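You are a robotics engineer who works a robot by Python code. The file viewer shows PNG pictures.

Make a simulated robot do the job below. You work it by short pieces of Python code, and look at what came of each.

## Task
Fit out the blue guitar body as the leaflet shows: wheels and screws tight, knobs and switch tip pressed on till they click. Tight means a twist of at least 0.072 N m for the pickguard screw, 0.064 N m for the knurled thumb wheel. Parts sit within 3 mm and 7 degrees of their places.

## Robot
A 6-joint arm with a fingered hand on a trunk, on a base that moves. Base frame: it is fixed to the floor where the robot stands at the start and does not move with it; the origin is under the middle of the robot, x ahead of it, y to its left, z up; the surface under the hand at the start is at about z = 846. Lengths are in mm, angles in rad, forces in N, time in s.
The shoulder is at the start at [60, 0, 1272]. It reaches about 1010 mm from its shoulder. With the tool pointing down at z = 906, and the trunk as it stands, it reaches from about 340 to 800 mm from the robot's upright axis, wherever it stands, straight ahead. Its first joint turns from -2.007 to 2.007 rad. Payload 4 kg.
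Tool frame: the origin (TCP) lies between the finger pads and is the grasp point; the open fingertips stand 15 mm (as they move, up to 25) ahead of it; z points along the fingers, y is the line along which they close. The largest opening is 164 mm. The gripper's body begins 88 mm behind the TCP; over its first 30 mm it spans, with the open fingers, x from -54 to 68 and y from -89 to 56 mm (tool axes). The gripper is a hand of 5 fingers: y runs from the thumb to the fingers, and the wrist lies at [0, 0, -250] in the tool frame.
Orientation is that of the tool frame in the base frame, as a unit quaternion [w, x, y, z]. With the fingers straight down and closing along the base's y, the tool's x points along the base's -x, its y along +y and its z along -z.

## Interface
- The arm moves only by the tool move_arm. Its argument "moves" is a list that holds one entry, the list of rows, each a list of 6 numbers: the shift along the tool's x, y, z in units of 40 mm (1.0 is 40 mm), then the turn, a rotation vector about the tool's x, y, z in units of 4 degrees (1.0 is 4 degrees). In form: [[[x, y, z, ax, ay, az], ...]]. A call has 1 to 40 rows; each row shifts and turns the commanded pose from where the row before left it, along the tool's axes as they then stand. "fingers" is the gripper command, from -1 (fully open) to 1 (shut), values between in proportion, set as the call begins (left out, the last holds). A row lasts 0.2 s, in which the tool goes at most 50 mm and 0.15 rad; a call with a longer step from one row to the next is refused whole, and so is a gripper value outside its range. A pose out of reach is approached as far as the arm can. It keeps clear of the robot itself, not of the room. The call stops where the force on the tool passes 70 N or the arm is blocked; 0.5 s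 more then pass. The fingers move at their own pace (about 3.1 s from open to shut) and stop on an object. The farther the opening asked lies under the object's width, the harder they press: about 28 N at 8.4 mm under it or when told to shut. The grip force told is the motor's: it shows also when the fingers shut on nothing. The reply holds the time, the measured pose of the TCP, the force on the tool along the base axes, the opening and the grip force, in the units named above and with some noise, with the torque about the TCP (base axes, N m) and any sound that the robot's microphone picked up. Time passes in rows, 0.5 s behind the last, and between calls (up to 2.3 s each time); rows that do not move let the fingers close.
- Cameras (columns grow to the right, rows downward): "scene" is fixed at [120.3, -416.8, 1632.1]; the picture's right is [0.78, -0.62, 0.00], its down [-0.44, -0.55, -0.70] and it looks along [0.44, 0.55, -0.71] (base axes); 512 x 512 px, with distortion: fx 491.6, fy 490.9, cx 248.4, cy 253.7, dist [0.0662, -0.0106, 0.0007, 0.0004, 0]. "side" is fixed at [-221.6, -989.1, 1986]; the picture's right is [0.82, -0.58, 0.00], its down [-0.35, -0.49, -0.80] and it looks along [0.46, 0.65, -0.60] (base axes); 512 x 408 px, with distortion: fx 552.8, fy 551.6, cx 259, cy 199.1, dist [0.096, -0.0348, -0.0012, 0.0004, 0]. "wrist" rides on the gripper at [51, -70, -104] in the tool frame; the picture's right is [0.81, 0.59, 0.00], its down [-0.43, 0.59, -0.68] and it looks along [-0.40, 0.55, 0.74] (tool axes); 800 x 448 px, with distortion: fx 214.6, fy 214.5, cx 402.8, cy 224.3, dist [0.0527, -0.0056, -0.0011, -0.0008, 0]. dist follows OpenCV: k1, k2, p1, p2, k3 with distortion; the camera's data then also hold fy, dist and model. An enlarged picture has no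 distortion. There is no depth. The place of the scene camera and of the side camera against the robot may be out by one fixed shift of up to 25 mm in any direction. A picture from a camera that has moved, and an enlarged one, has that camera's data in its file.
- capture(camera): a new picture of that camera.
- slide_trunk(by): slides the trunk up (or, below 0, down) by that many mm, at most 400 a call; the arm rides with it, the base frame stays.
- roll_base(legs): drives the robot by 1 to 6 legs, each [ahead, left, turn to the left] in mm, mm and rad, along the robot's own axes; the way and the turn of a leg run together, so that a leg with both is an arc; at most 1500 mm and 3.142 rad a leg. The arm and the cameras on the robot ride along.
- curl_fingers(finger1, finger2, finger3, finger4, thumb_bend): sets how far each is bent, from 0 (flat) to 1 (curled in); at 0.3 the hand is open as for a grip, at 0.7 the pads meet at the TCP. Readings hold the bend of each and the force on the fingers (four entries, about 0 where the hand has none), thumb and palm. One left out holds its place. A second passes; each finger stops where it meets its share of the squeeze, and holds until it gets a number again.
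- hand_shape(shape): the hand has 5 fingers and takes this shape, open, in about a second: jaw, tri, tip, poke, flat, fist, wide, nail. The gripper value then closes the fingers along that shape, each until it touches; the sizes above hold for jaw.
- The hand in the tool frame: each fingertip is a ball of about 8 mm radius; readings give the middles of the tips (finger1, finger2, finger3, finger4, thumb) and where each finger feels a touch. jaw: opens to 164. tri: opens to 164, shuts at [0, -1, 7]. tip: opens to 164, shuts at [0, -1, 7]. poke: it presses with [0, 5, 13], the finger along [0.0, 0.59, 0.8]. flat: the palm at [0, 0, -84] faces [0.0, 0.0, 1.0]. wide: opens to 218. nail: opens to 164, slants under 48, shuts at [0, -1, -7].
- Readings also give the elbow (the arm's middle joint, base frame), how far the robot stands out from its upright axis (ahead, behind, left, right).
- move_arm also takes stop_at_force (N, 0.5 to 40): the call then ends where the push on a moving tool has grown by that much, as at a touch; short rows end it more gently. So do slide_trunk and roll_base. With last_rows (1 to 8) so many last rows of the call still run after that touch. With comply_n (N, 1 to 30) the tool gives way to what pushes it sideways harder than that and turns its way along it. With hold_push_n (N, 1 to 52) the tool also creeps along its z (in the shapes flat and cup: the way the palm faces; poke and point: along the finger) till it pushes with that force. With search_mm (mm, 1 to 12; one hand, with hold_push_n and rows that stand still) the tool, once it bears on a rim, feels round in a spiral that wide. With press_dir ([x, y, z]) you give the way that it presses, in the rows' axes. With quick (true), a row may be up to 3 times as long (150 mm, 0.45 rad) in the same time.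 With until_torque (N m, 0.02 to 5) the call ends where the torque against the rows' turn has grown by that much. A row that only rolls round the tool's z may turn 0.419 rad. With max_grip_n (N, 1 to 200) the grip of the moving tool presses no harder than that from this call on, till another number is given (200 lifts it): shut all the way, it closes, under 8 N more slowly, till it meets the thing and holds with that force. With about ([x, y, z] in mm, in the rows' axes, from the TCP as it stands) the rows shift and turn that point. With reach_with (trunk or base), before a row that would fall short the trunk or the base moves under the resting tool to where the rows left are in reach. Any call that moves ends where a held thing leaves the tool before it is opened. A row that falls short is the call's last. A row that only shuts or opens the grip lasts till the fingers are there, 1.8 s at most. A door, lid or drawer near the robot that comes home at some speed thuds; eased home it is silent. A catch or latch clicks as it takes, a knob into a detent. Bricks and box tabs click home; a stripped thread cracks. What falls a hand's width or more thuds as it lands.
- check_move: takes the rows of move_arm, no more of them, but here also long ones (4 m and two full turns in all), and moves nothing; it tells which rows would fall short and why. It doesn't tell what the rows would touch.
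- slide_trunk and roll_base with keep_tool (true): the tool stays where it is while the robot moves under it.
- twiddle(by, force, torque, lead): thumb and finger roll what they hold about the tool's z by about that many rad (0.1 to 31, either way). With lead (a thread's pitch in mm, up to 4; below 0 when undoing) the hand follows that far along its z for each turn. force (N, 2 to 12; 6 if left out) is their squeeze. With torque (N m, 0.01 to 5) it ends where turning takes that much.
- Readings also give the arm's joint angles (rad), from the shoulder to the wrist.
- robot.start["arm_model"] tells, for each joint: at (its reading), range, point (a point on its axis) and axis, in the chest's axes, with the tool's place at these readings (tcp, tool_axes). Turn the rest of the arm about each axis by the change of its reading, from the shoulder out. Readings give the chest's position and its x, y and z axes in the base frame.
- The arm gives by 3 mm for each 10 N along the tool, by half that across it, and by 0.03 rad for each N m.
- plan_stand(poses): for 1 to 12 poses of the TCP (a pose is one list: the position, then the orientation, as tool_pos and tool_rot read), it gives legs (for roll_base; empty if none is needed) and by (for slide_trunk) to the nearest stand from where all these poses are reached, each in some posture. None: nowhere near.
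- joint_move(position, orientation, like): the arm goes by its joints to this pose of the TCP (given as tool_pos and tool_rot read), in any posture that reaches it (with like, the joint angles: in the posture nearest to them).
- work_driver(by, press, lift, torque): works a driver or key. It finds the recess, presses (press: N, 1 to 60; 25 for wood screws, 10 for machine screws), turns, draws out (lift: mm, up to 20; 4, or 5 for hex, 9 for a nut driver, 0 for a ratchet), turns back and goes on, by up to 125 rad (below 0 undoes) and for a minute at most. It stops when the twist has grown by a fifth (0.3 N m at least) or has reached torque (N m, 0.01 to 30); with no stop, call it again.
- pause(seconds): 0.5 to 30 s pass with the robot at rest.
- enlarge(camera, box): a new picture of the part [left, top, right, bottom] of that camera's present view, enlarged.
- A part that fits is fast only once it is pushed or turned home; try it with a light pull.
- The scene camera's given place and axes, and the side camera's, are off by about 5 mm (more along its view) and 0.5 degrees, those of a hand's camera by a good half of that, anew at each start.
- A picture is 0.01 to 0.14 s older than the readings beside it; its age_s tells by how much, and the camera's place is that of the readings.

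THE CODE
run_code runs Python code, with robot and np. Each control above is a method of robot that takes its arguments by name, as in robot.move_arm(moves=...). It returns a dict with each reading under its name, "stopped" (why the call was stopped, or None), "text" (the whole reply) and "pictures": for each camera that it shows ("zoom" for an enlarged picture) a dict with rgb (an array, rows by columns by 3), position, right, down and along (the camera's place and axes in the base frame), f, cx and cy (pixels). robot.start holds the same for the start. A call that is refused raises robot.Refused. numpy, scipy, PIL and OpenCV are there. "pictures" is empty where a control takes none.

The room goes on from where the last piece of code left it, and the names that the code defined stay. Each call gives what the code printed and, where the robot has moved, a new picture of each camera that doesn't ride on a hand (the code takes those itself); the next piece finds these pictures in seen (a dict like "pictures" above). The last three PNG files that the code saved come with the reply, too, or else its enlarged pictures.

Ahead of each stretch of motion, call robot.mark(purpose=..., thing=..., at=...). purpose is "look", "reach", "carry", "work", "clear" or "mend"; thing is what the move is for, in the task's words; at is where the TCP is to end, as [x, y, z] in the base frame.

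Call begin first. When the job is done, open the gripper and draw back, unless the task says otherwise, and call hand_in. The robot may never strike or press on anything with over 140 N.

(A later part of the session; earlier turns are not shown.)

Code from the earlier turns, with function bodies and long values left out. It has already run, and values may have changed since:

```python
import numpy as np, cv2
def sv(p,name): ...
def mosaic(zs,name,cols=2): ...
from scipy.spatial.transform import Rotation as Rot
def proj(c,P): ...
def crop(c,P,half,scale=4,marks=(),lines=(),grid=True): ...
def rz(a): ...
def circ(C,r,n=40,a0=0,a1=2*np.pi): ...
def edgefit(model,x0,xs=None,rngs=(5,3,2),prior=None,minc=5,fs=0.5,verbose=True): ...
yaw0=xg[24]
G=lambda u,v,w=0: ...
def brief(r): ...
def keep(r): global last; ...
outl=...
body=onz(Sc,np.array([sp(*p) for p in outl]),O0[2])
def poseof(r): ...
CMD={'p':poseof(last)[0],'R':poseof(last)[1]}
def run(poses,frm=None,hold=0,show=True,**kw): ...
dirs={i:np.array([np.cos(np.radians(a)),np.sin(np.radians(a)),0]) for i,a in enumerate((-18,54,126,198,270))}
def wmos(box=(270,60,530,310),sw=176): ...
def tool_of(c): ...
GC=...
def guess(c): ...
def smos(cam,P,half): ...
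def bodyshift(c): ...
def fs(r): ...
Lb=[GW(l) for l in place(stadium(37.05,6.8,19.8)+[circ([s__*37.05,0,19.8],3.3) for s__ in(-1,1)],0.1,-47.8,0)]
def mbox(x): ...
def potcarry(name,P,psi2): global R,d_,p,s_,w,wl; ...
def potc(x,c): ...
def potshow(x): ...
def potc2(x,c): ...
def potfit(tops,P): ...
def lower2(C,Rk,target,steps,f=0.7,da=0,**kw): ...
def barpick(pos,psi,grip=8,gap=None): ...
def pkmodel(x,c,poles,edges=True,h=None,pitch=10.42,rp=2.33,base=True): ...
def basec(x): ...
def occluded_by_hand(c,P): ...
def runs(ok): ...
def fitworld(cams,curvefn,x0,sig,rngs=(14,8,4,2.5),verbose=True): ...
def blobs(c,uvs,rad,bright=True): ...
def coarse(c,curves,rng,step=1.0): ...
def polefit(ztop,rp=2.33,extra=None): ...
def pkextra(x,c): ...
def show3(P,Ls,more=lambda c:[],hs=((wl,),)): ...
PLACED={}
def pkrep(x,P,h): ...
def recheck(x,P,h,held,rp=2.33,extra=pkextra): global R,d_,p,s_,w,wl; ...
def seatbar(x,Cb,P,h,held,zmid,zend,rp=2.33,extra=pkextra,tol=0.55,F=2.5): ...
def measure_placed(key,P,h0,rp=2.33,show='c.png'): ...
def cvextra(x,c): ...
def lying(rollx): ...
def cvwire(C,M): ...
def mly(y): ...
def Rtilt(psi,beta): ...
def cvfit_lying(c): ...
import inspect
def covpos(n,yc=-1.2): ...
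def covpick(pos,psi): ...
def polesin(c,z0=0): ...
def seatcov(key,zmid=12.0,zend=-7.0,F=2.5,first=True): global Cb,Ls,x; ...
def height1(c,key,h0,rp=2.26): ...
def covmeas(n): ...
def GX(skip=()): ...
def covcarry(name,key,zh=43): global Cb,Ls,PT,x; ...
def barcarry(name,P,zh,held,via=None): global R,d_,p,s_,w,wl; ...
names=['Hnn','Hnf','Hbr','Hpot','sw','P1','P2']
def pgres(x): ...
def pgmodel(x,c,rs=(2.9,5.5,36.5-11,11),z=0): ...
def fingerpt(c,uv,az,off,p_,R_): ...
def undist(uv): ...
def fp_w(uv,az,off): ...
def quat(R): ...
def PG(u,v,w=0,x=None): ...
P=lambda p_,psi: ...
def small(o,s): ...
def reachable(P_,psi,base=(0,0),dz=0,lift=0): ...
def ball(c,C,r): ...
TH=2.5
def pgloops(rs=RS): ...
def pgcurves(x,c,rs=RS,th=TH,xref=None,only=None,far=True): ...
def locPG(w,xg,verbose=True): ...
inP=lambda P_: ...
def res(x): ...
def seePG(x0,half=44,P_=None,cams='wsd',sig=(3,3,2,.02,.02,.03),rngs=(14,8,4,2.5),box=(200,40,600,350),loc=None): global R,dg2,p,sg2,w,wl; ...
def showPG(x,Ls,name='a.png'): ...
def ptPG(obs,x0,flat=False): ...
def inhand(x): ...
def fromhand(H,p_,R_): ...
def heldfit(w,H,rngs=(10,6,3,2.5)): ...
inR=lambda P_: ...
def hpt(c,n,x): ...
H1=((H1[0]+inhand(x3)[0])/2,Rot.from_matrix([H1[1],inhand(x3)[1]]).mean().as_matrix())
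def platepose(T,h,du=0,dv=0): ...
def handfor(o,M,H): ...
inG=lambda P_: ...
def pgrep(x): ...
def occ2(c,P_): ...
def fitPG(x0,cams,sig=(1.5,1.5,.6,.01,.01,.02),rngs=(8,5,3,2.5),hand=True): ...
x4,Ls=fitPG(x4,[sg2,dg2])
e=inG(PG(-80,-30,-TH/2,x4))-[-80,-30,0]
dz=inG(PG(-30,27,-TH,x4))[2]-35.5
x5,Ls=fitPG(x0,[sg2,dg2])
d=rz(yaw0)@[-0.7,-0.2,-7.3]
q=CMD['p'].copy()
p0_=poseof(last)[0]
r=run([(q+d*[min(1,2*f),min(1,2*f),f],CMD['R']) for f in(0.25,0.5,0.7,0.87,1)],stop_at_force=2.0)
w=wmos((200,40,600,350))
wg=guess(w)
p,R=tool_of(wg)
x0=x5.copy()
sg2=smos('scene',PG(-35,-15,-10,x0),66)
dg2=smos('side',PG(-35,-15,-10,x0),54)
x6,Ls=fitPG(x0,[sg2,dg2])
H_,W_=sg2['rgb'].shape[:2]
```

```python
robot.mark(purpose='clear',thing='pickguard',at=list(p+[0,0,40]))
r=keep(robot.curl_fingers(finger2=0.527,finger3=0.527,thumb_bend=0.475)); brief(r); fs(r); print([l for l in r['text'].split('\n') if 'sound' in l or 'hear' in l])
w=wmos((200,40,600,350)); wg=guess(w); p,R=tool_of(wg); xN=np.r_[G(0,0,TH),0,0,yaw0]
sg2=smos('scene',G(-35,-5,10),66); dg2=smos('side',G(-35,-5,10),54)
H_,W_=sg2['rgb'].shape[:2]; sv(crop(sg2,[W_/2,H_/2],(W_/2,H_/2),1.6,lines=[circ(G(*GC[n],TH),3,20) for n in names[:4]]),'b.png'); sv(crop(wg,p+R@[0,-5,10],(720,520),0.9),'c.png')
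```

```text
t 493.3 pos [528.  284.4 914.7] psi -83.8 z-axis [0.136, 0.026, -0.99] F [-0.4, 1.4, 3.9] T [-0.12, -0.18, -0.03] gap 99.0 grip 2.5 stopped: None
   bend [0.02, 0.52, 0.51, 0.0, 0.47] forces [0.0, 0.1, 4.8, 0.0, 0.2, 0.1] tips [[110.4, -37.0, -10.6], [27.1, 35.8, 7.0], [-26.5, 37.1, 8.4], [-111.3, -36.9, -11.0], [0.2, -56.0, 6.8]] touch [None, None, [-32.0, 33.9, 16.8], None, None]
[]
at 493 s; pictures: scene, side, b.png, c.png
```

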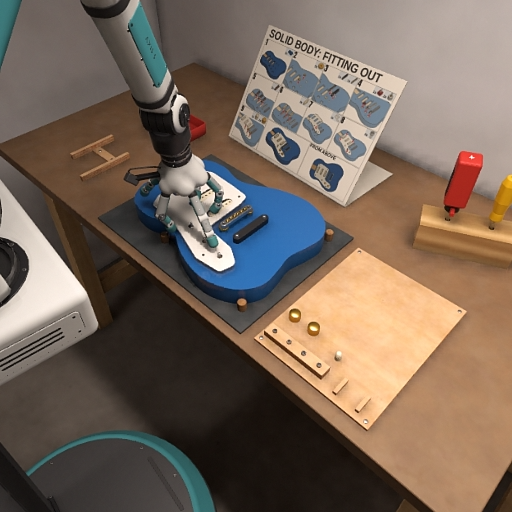

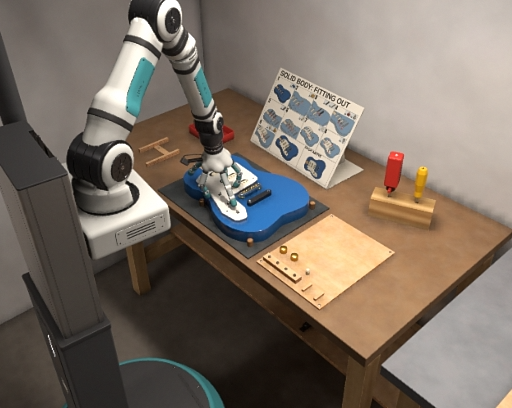

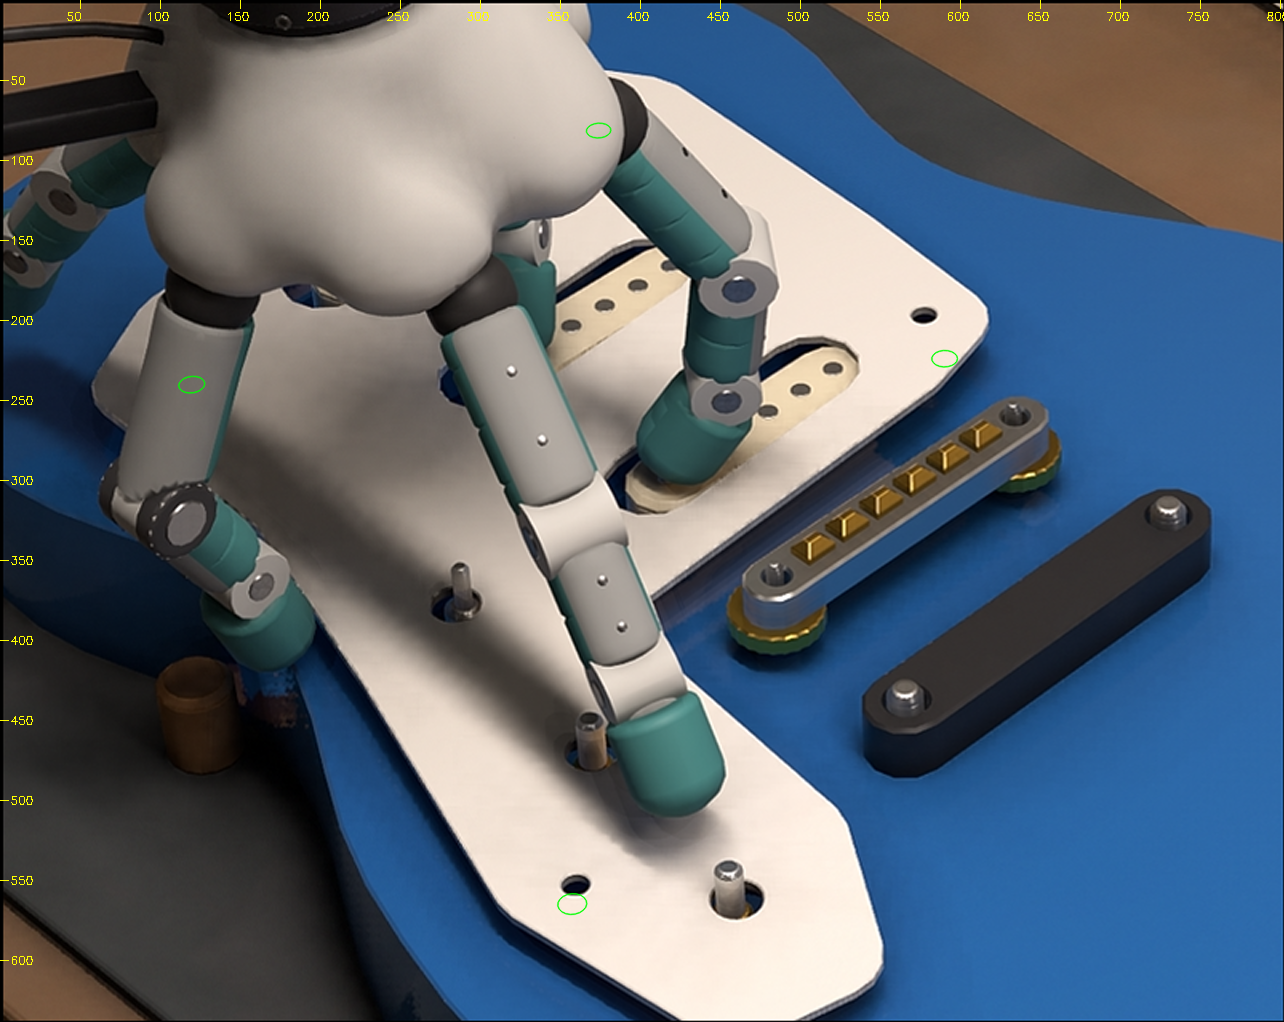

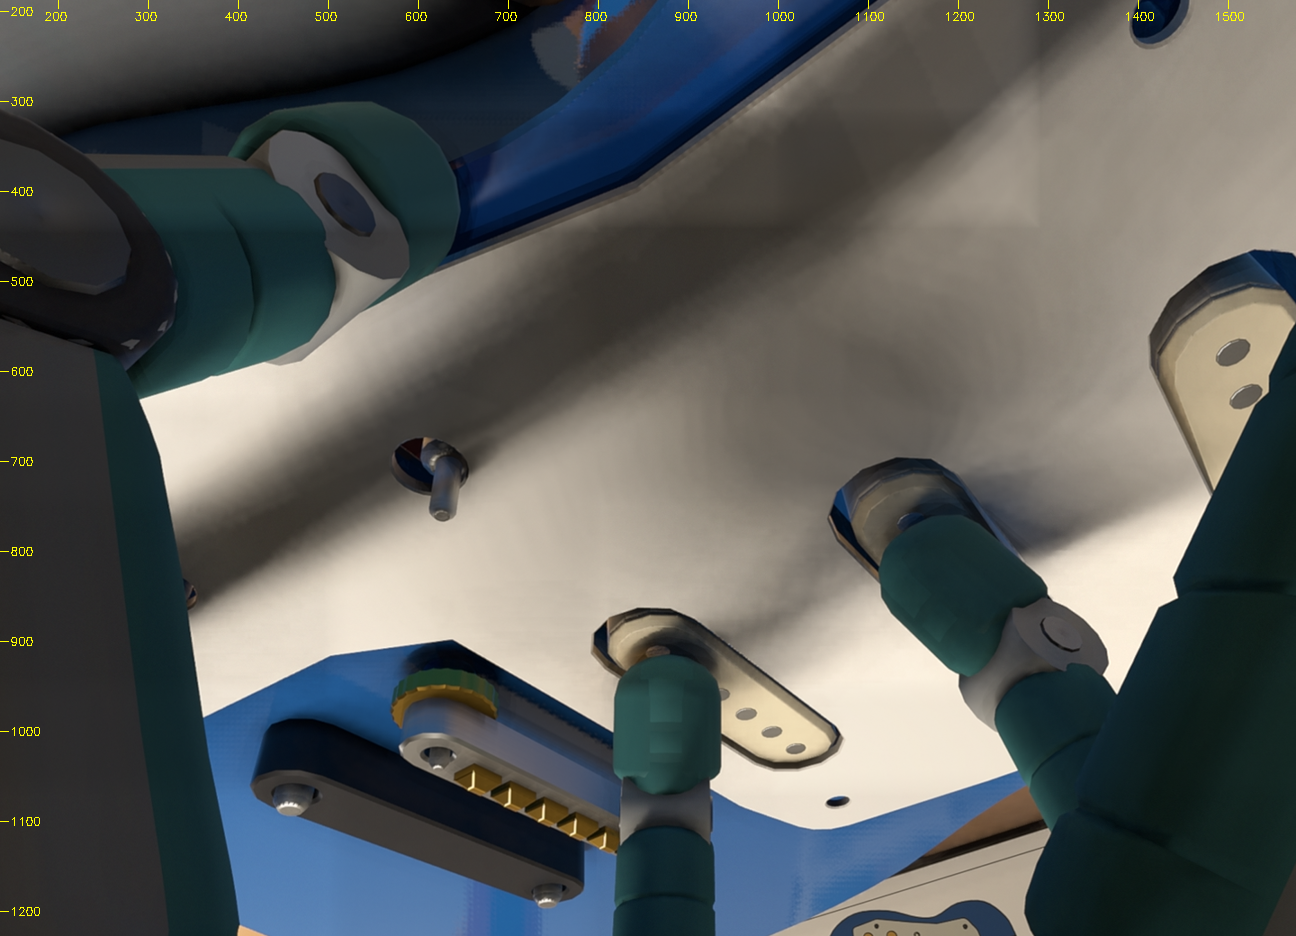

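```python
wl=wg
x0=ptPG([(sg2,'Hbr',np.array([923,315])/1.6),(sg2,'Hpot',np.array([576,885])/1.6),(sg2,'P2',np.array([738,899])/1.6),(sg2,'sw',np.array([456,604])/1.6),(wl,'sw',(612,704)),(wl,'Hbr',(1065,1078)),(wl,'Hnn',(1424,202))],xN); pgrep(x0)
x7,Ls=fitPG(x0,[sg2,dg2,wl],sig=(1.5,1.5,1.,.01,.01,.02),rngs=(4,3,2)); pgrep(x7)
for uv in((30,0),(30,54),(30,108),(-137,-70),(-104,-140),(-88,119),(75,100)): print(uv,inG(PG(*uv,-TH,x7))-[*uv,0])
mosaic([crop(c,G(-15,40,10),(230,170),2.2,lines=[l for cc,l in Ls if cc is c]) for c in(sg2,dg2)],'a.png',1)
```

```text
pt res 0.9083850847719077
 tilt [ 0.42 -1.43] yaw 1.99
   sw [-3.36 -1.39  9.54]
   P1 [-1.43 -1.78  8.88]
   P2 [ 0.43 -2.09  8.29]
   b-left [-3.27  0.41 10.82]
   m-left [-5.15  0.38 11.17]
   n-left [-7.03  0.34 11.52]
edgefit n 636 med|r| 0.65 inl 0.70
 tilt [ 0.23 -1.51] yaw 1.83
   sw [-3.32 -1.36  9.57]
   P1 [-1.55 -1.71  9.07]
   P2 [ 0.15 -2.01  8.63]
   b-left [-3.24  0.3  10.94]
   m-left [-4.97  0.27 11.11]
   n-left [-6.69  0.25 11.29]
(30, 0) [-3.29  2.21 12.53]
(30, 54) [-5.02  2.19 12.7 ]
(30, 108) [-6.75  2.16 12.88]
(-137, -70) [-0.91 -3.07  7.87]
(-104, -140) [ 1.3  -1.99  8.52]
(-88, 119) [-7.   -1.61  9.78]
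(75, 100) [-6.53  3.6  14.05]
at 493 s; pictures: a.png
```

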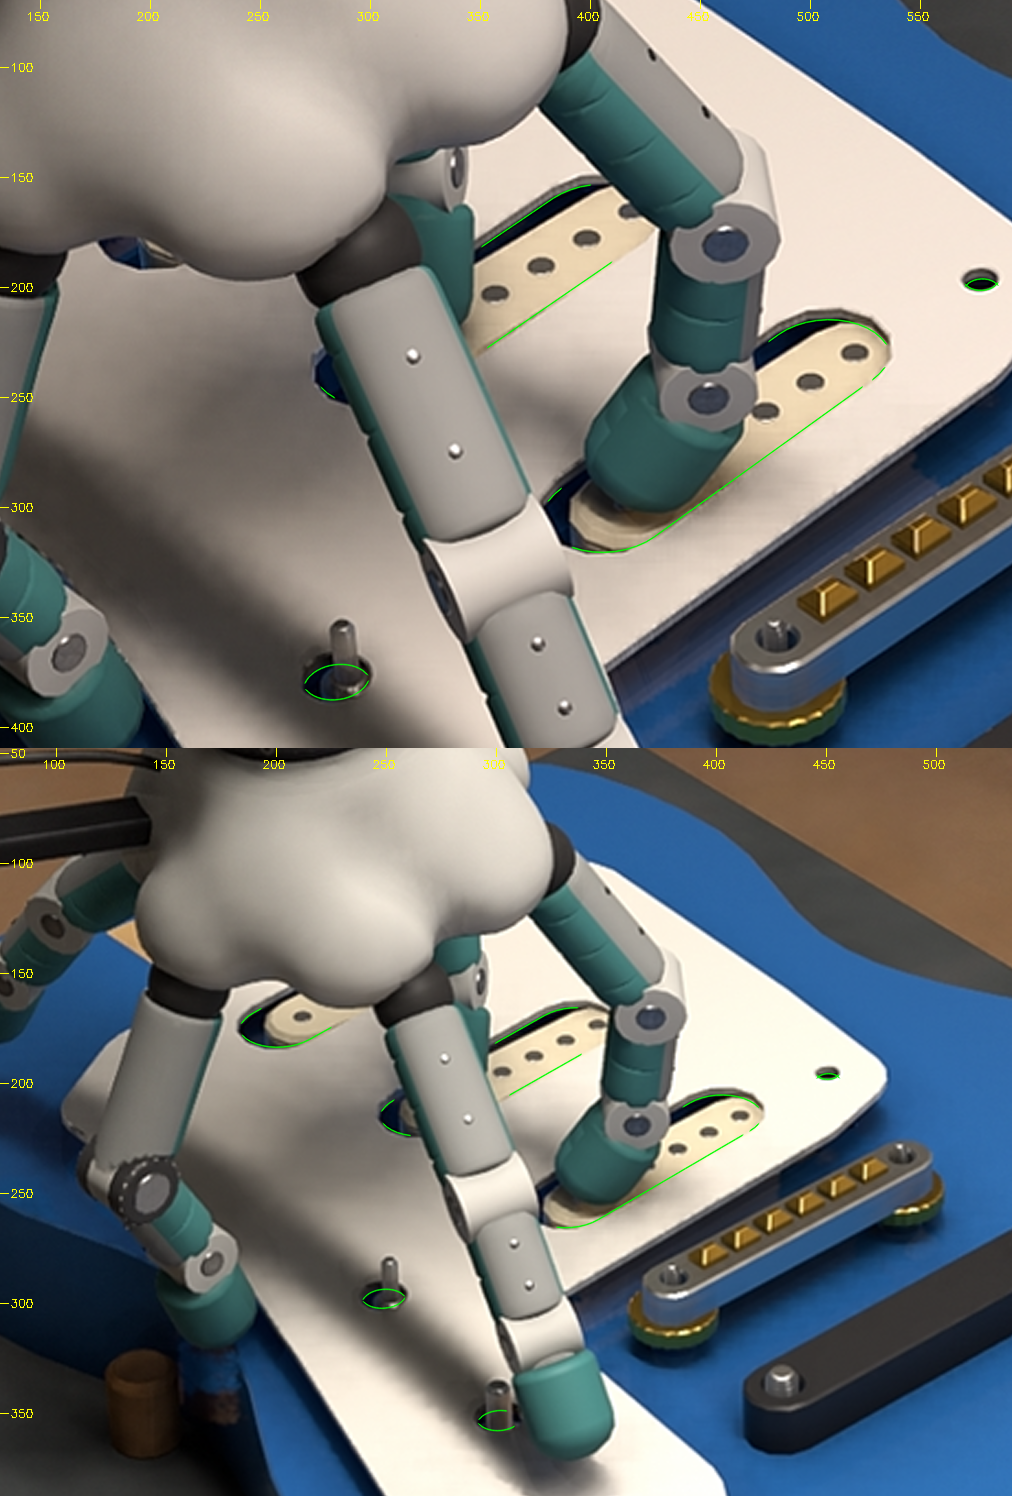

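```python
tp=np.array(last['fingertips']); pp=p+[0.7,0.3,0]
T=inG(pp+R@tp[4]); A,B=inG(PG(-137.5,-70,0,x7)),inG(PG(-94.5,55,0,x7)); t_=(B-A)[:2]/np.linalg.norm((B-A)[:2]); n_=np.array([-t_[1],t_[0]]); gapT=(T-A)[:2]@n_-7.3
print('thumb',T,'gap',gapT,[inG(pp+R@tp[i]) for i in(1,2)])
robot.mark(purpose='work',thing='pickguard',at=list(p+rz(yaw0)@[5,2,1.5]))
q=CMD['p'].copy(); du=4.0+max(gapT,0)/0.944
r=run([(q+rz(yaw0)@d,CMD['R']) for d in([0,0,1.5],[du*0.25,0.5,1.8],[du*0.5,1.0,1.8],[du*0.75,1.5,1.8],[du,2.0,1.8])],hold=1); fs(r); print([l for l in r['text'].split('\n') if 'sound' in l or 'hear' in l])
w=wmos((200,40,600,350)); wl=guess(w); p,R=tool_of(wl)
sg2=smos('scene',G(-35,-5,10),66); dg2=smos('side',G(-35,-5,10),54)
H_,W_=sg2['rgb'].shape[:2]; sv(crop(sg2,[W_/2,H_/2],(W_/2,H_/2),1.6,lines=[circ(G(*GC[n],TH),3,20) for n in names[:4]]),'b.png'); sv(crop(wl,p+R@[0,-5,10],(720,520),0.9),'c.png')
```

```text
thumb [-114.56   29.38    9.82] gap 0.059181909344628636 [array([-23.32,  55.2 ,  22.45]), array([-22.41,   1.6 ,  20.73])]
t 494.6 pos [530.5 286.6 914.2] psi -83.6 z-axis [0.131, 0.027, -0.991] F [-0.4, -0.3, 0.6] T [0.01, 0.01, -0.01] gap 99.0 grip 0.1 stopped: None
   bend [0.02, 0.52, 0.52, 0.0, 0.47] forces [0.1, 0.0, 0.0, 0.0, 0.0, 0.0] tips [[110.4, -37.0, -10.6], [25.9, 36.0, 6.8], [-26.1, 35.8, 7.3], [-111.3, -36.9, -11.0], [-0.2, -54.6, 7.0]] touch None
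[]
at 495 s; pictures: scene, side, b.png, c.png
```

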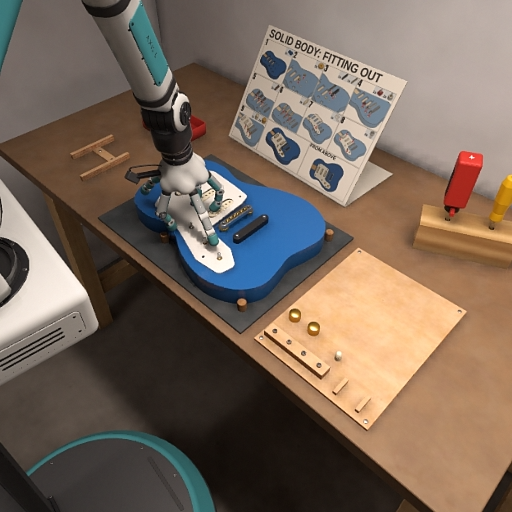

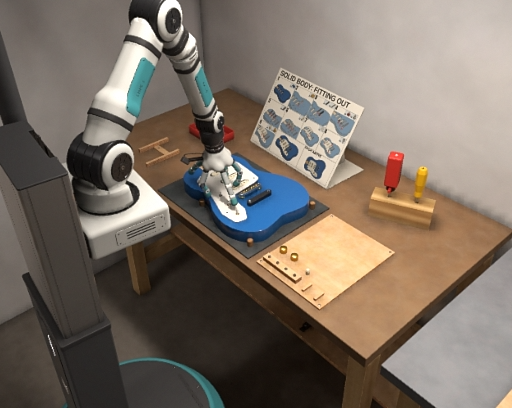

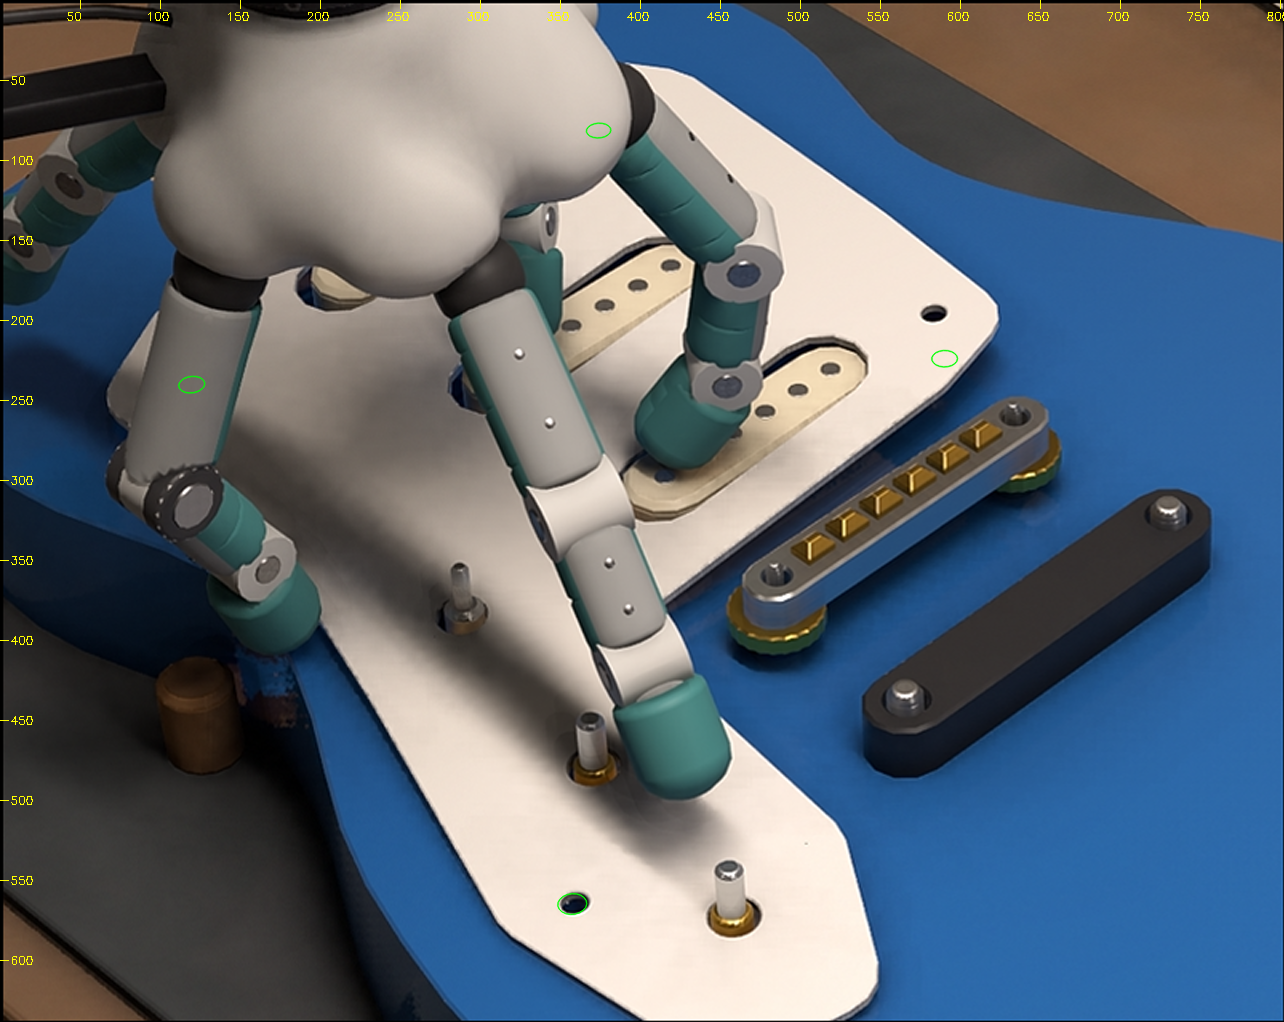

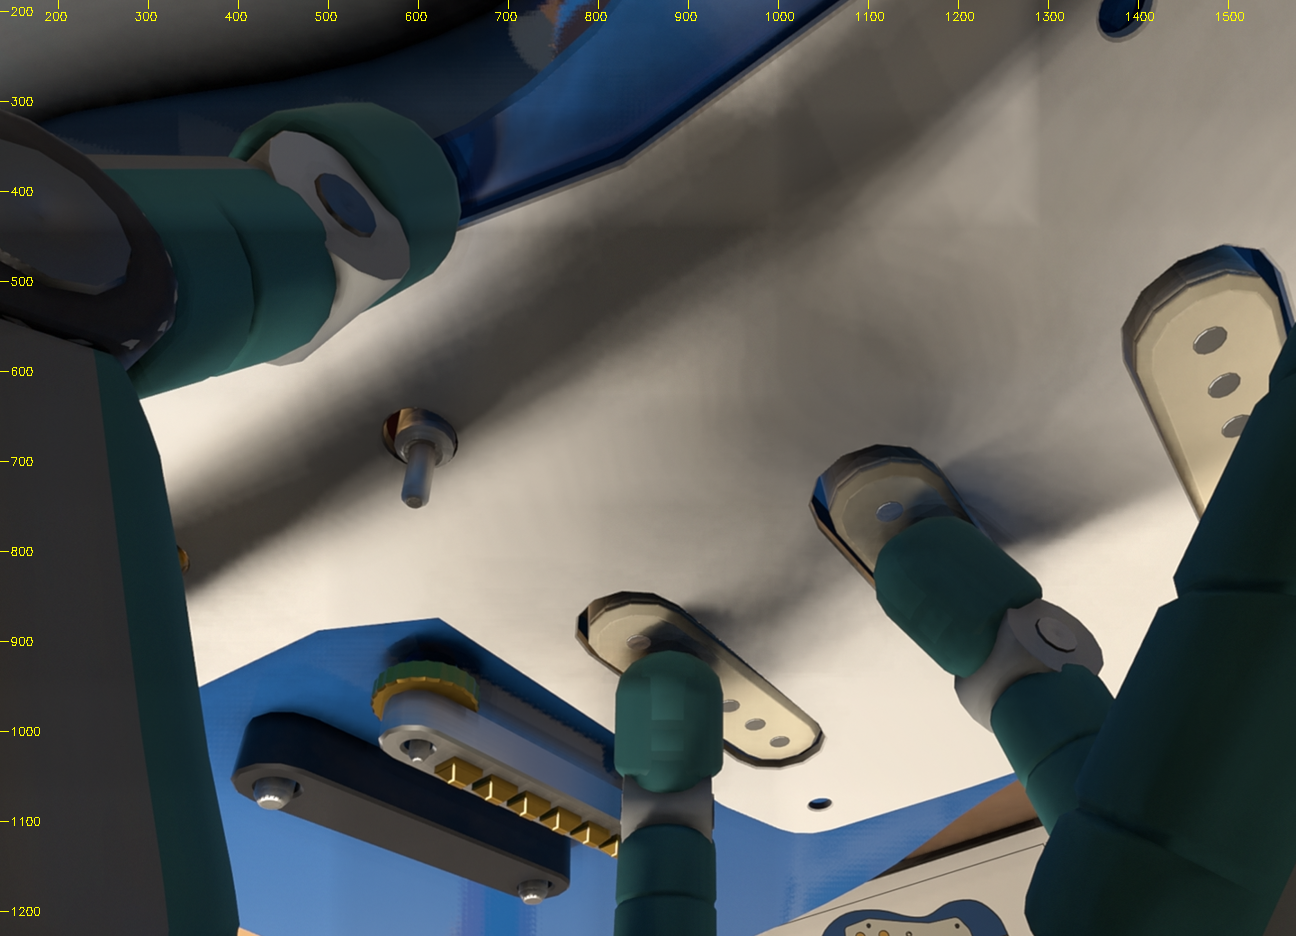

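```python
x0=ptPG([(sg2,'Hbr',np.array([933,313])/1.6),(sg2,'Hpot',np.array([574,903])/1.6),(sg2,'P2',np.array([733,916])/1.6),(sg2,'sw',np.array([461,614])/1.6),(wl,'sw',(602,672)),(wl,'Hbr',(1045,1080)),(wl,'Hnn',(1386,197))],xN); pgrep(x0)
x8,Ls=fitPG(x0,[sg2,dg2,wl],sig=(1.,1.,1.,.01,.01,.02),rngs=(3,2)); pgrep(x8)
for uv in((30,0),(30,54),(30,108),(-137,-70),(-104,-140),(-88,119),(75,100),(-103,27),(-92,85)): print(uv,inG(PG(*uv,-TH,x8))-[*uv,0])
for k in 'bm':
    x0=PLACED[k][0]; x,_=fitworld([sg2,dg2,wl],lambda x,c:pkmodel(x,c,range(6),rp=2.26),x0,np.array([.7,.7,.4,.01,.01,.02]),rngs=(3,2),verbose=False); print(k,inG(x[:3]),np.degrees(x[5]-yaw0))
mosaic([crop(c,G(-15,50,10),(230,170),2.2) for c in(sg2,dg2)],'a.png',1)
```

```text
pt res 1.8403342311812025
 tilt [-0.07 -3.75] yaw 0.98
   sw [-1.89 -0.57  4.09]
   P1 [-0.92 -0.77  3.44]
   P2 [ 0.01 -0.94  2.9 ]
   b-left [-1.94  0.32  7.51]
   m-left [-2.86  0.32  7.38]
   n-left [-3.79  0.31  7.26]
edgefit n 663 med|r| 0.64 inl 0.62
 tilt [ 0.01 -3.63] yaw 0.98
   sw [-1.83 -0.57  4.08]
   P1 [-0.86 -0.77  3.37]
   P2 [ 0.07 -0.94  2.77]
   b-left [-1.87  0.32  7.38]
   m-left [-2.79  0.31  7.33]
   n-left [-3.72  0.3   7.28]
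(30, 0) [-2.    1.34 11.18]
(30, 54) [-2.92  1.34 11.13]
(30, 108) [-3.84  1.33 11.08]
(-137, -70) [-0.45 -1.5   0.66]
(-104, -140) [ 0.68 -0.93  2.82]
(-88, 119) [-3.78 -0.69  3.59]
(75, 100) [-3.81  2.1  13.94]
(-103, 27) [-2.18 -0.93  2.73]
(-92, 85) [-3.19 -0.76  3.37]
b [ 0.57  0.45 12.54] 0.36780279283300676
m [ 0.9  54.83 12.74] -0.7737855569593786
at 495 s; pictures: a.png
```

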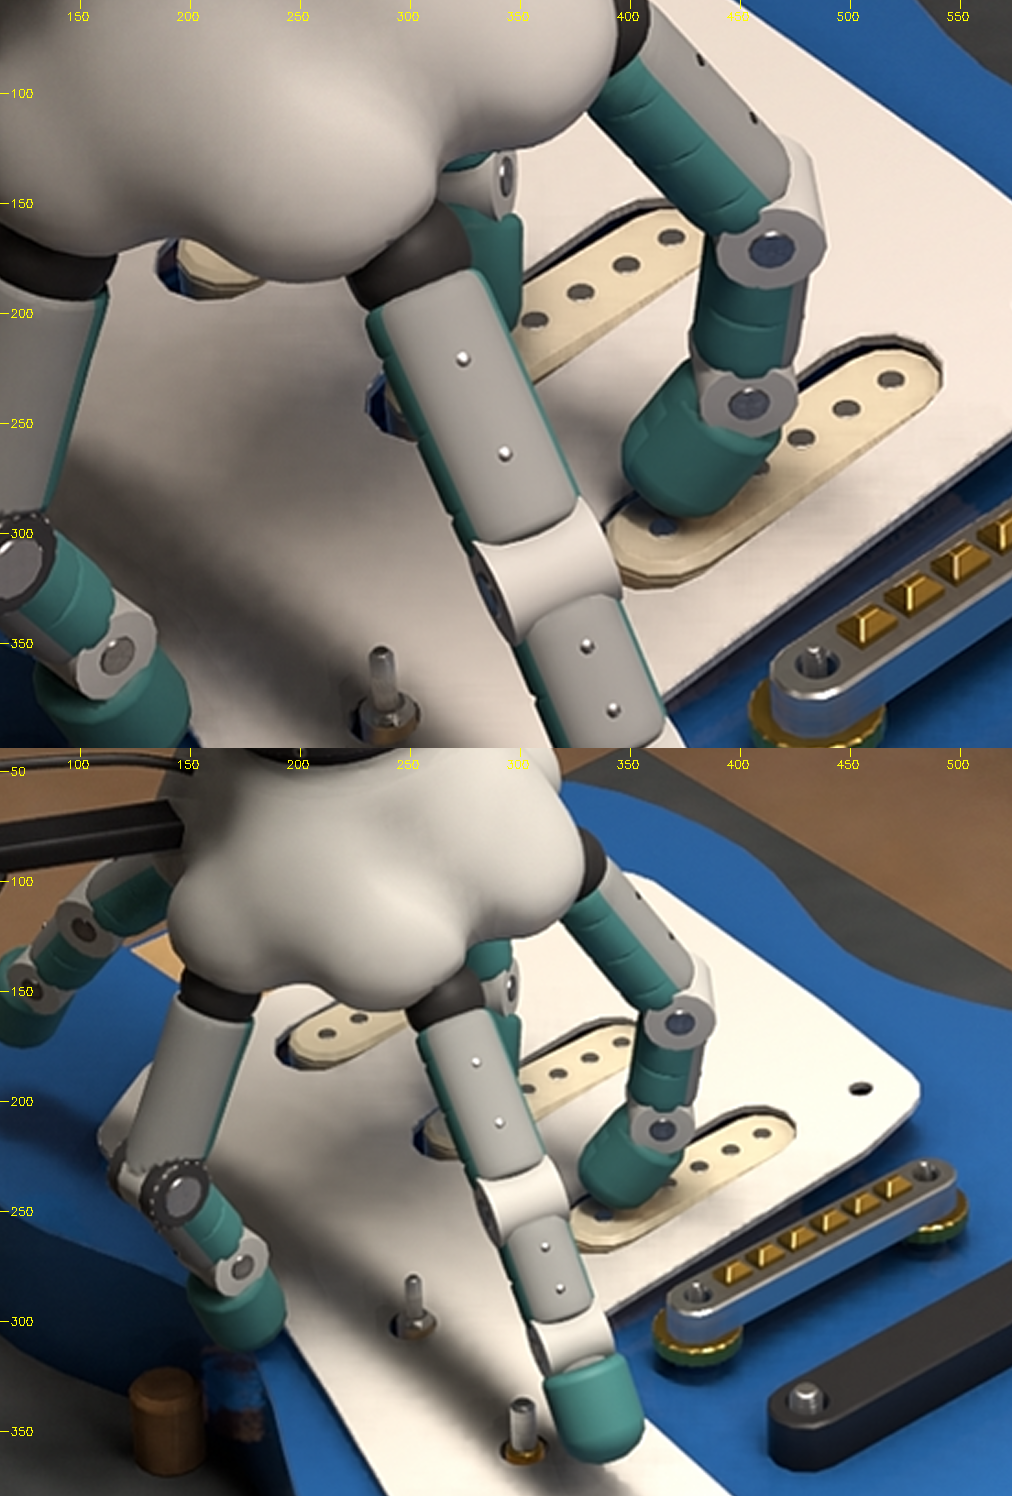

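```python
tp=np.array(last['fingertips']); pp=p+[0.7,0.3,0]; T=inG(pp+R@tp[4]); print('thumb',T,[inG(pp+R@tp[i]) for i in(1,2)])
ob=np.array([inG(b_) for b_ in body]); print(ob[(ob[:,0]<-80)&(abs(ob[:,1]-30)<70)])
q,Q=CMD['p'].copy(),CMD['R'].copy(); piv=np.array([0,36,7.]); D=Rot.from_rotvec(rz(yaw0)@[0,-np.radians(2.2),0]).as_matrix()
Q2=D@Q; q2=q+Q@piv-Q2@piv; T2_=T+((q2+Q2@tp[4])-(q+Q@tp[4]))@rz(yaw0); print('after tilt',T2_)
uend=-94.5-0.344*(55-T2_[1]-1)-5.6; du=uend-T2_[0]; print(du)
robot.mark(purpose='work',thing='pickguard',at=list(q2+rz(yaw0)@[du,1,0]))
r=run([(q2+rz(yaw0)@[-0.8,0,0],Q2)]+[(q2+rz(yaw0)@[du*f,f,0],Q2) for f in(0.15,0.45,0.75,1)],hold=1,stop_at_force=4); fs(r); print([l for l in r['text'].split('\n') if 'sound' in l or 'hear' in l])
w=wmos((200,40,600,350)); wl=guess(w); p,R=tool_of(wl)
sg2=smos('scene',G(-35,-5,10),66); dg2=smos('side',G(-35,-5,10),54)
H_,W_=sg2['rgb'].shape[:2]; sv(crop(sg2,[W_/2,H_/2],(W_/2,H_/2),1.6,lines=[circ(G(*GC[n],TH),3,20) for n in names[:4]]),'b.png'); sv(crop(wl,p+R@[0,-5,10],(720,520),0.9),'c.png')
```

```text
thumb [-110.49   30.81   10.28] [array([-20.55,  56.11,  22.92]), array([-21.05,   4.12,  21.76])]
[[-114.53   97.59    0.  ]
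 [-106.68   57.44    0.  ]
 [-110.86   31.6     0.  ]
 [-133.16   -8.52    0.  ]]
after tilt [-109.94   30.81    6.85]
1.8646711388556412
t 495.6 pos [531.4 286.3 915.1] psi -83.6 z-axis [0.154, 0.031, -0.988] F [0.1, -0.3, 2.7] T [0.01, 0.11, 0.01] gap 98.9 grip 1.2 stopped: stopped in row 2: the force on the tool changed by as much as was asked; the commanded pose now lies on the row's line, as far along as the tool got
   bend [0.02, 0.52, 0.52, 0.0, 0.47] forces [0.1, 0.0, 0.0, 0.1, 2.5, 0.1] tips [[110.4, -37.0, -10.6], [25.9, 36.0, 6.8], [-26.1, 35.8, 7.3], [-111.3, -36.9, -11.0], [-0.2, -54.6, 7.0]] touch [None, None, None, None, [-2.8, -58.1, 15.2]]
[]
at 496 s; pictures: scene, side, b.png, c.png
```

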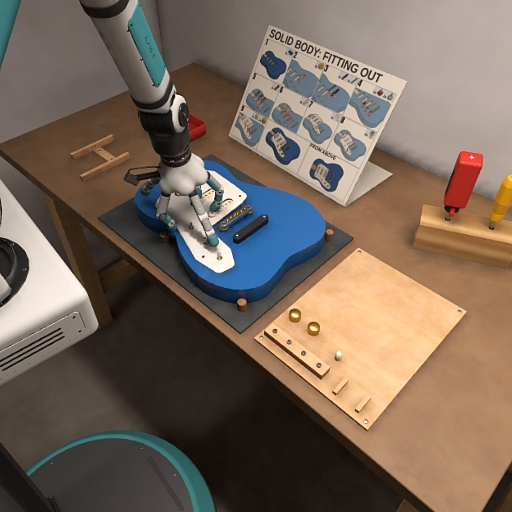

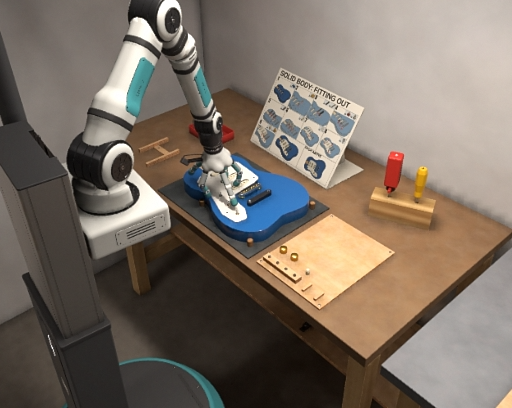

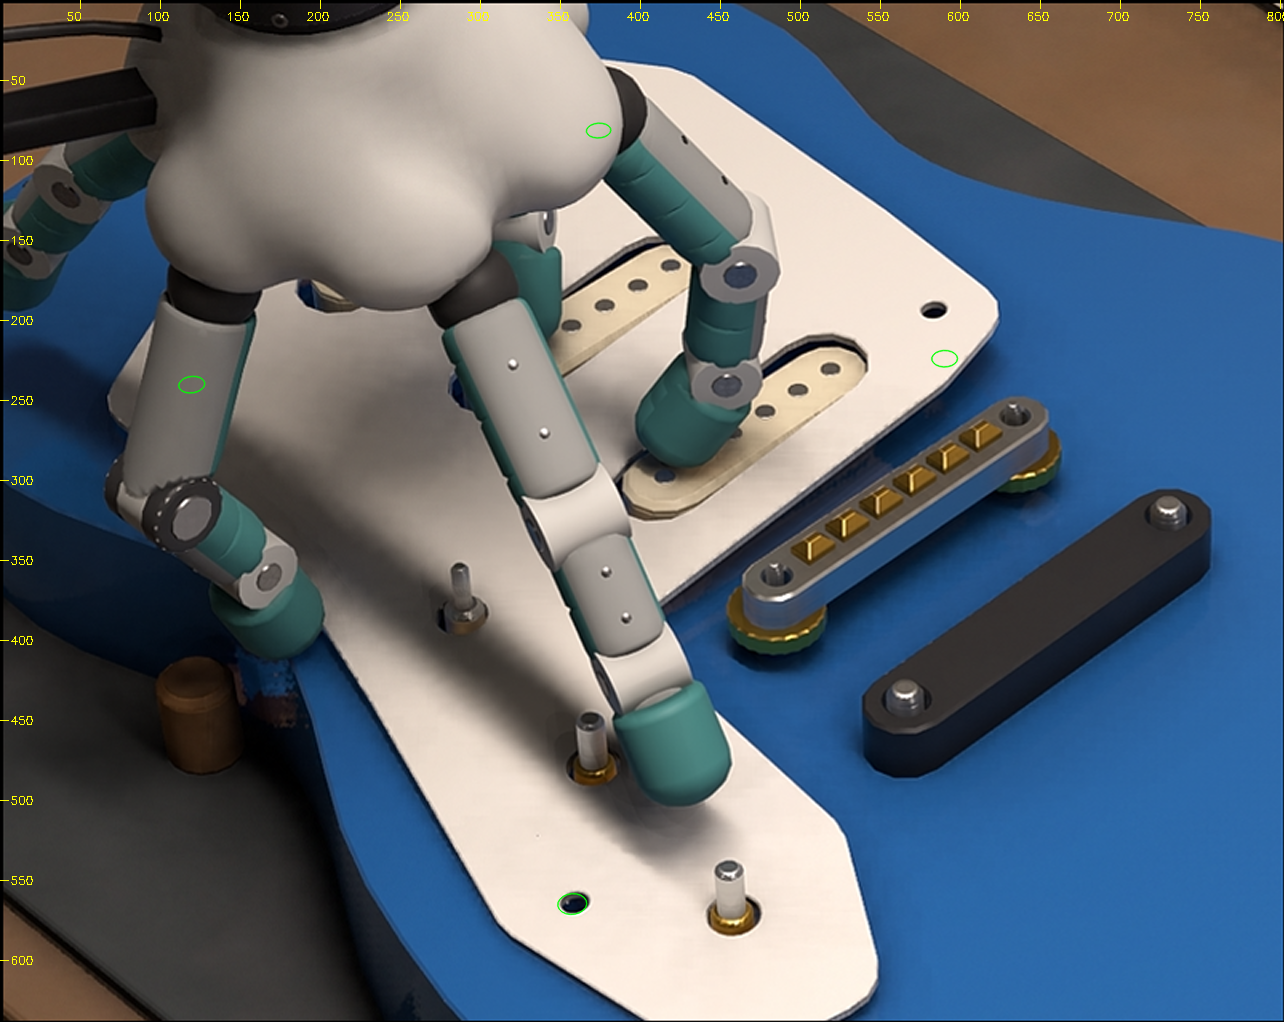

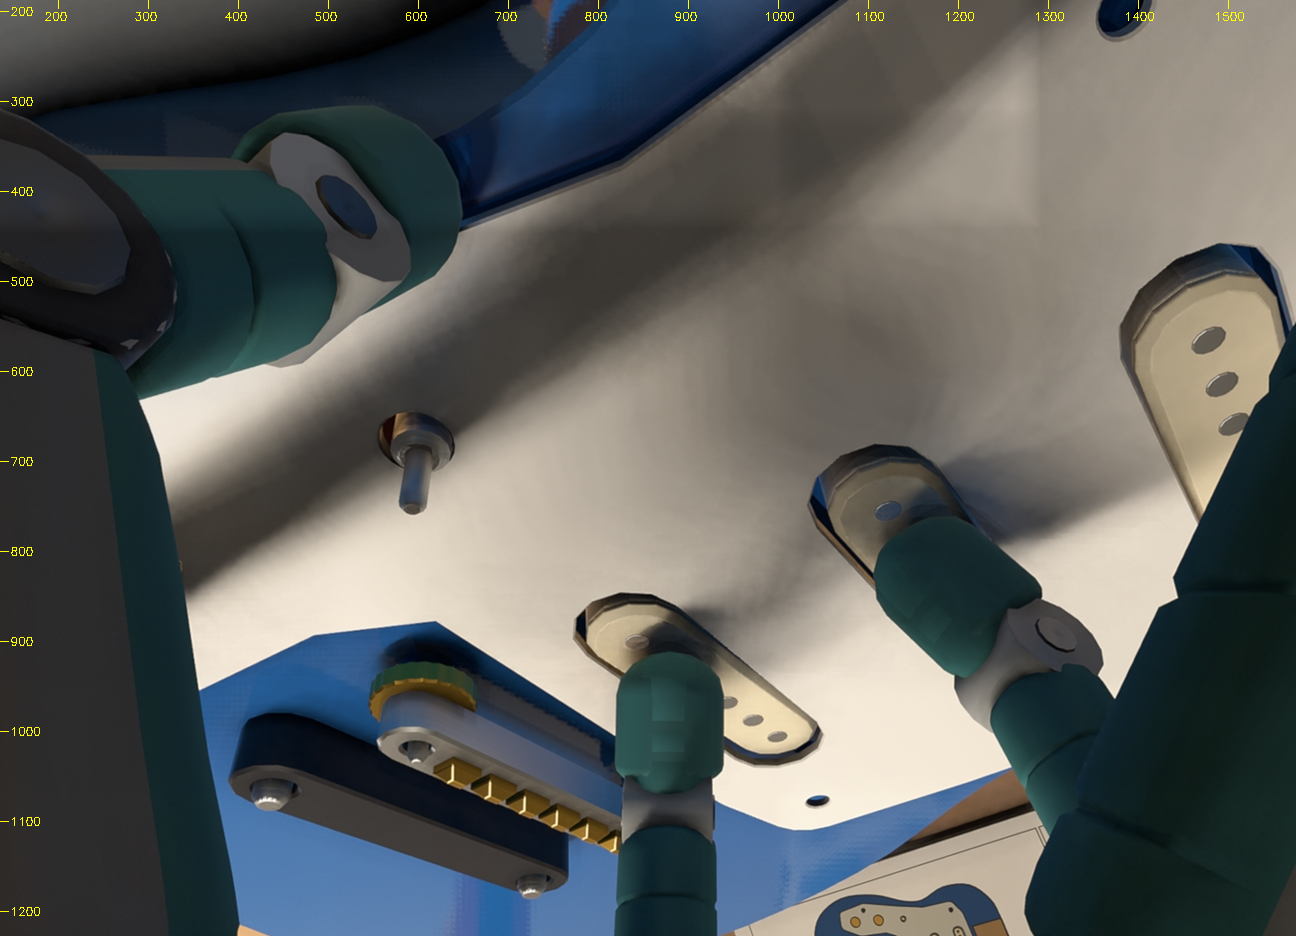

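```python
q,Q=CMD['p'].copy(),CMD['R'].copy()
r=run([(q+rz(yaw0)@d,Q) for d in([0.6,0.2,0.7],[1.5,0.5,0.7],[2.4,0.7,0.7],[3.1,0.9,0.7])],hold=1,stop_at_force=6); fs(r); print([l for l in r['text'].split('\n') if 'sound' in l or 'hear' in l])
w=wmos((200,40,600,350)); wl=guess(w); p,R=tool_of(wl)
sg2=smos('scene',G(-35,-5,10),66); dg2=smos('side',G(-35,-5,10),54)
H_,W_=sg2['rgb'].shape[:2]; sv(crop(sg2,[W_/2,H_/2],(W_/2,H_/2),1.6,lines=[circ(G(*GC[n],TH),3,20) for n in names[:4]]),'b.png'); sv(crop(wl,p+R@[0,-5,10],(720,520),0.9),'c.png')
```

```text
t 497.1 pos [533.5 287.7 914.3] psi -83.6 z-axis [0.166, 0.031, -0.986] F [-1.1, -1.3, 4.2] T [-0.05, 0.24, 0.02] gap 98.9 grip 2.5 stopped: None
   bend [0.02, 0.52, 0.52, 0.0, 0.48] forces [0.0, 0.0, 0.1, 0.0, 4.5, 0.1] tips [[110.4, -37.0, -10.6], [25.9, 36.0, 6.8], [-26.1, 35.8, 7.3], [-111.3, -36.9, -11.0], [0.2, -53.3, 6.9]] touch [None, None, None, None, [-3.0, -57.3, 14.5]]
[]
at 497 s; pictures: scene, side, b.png, c.png
```

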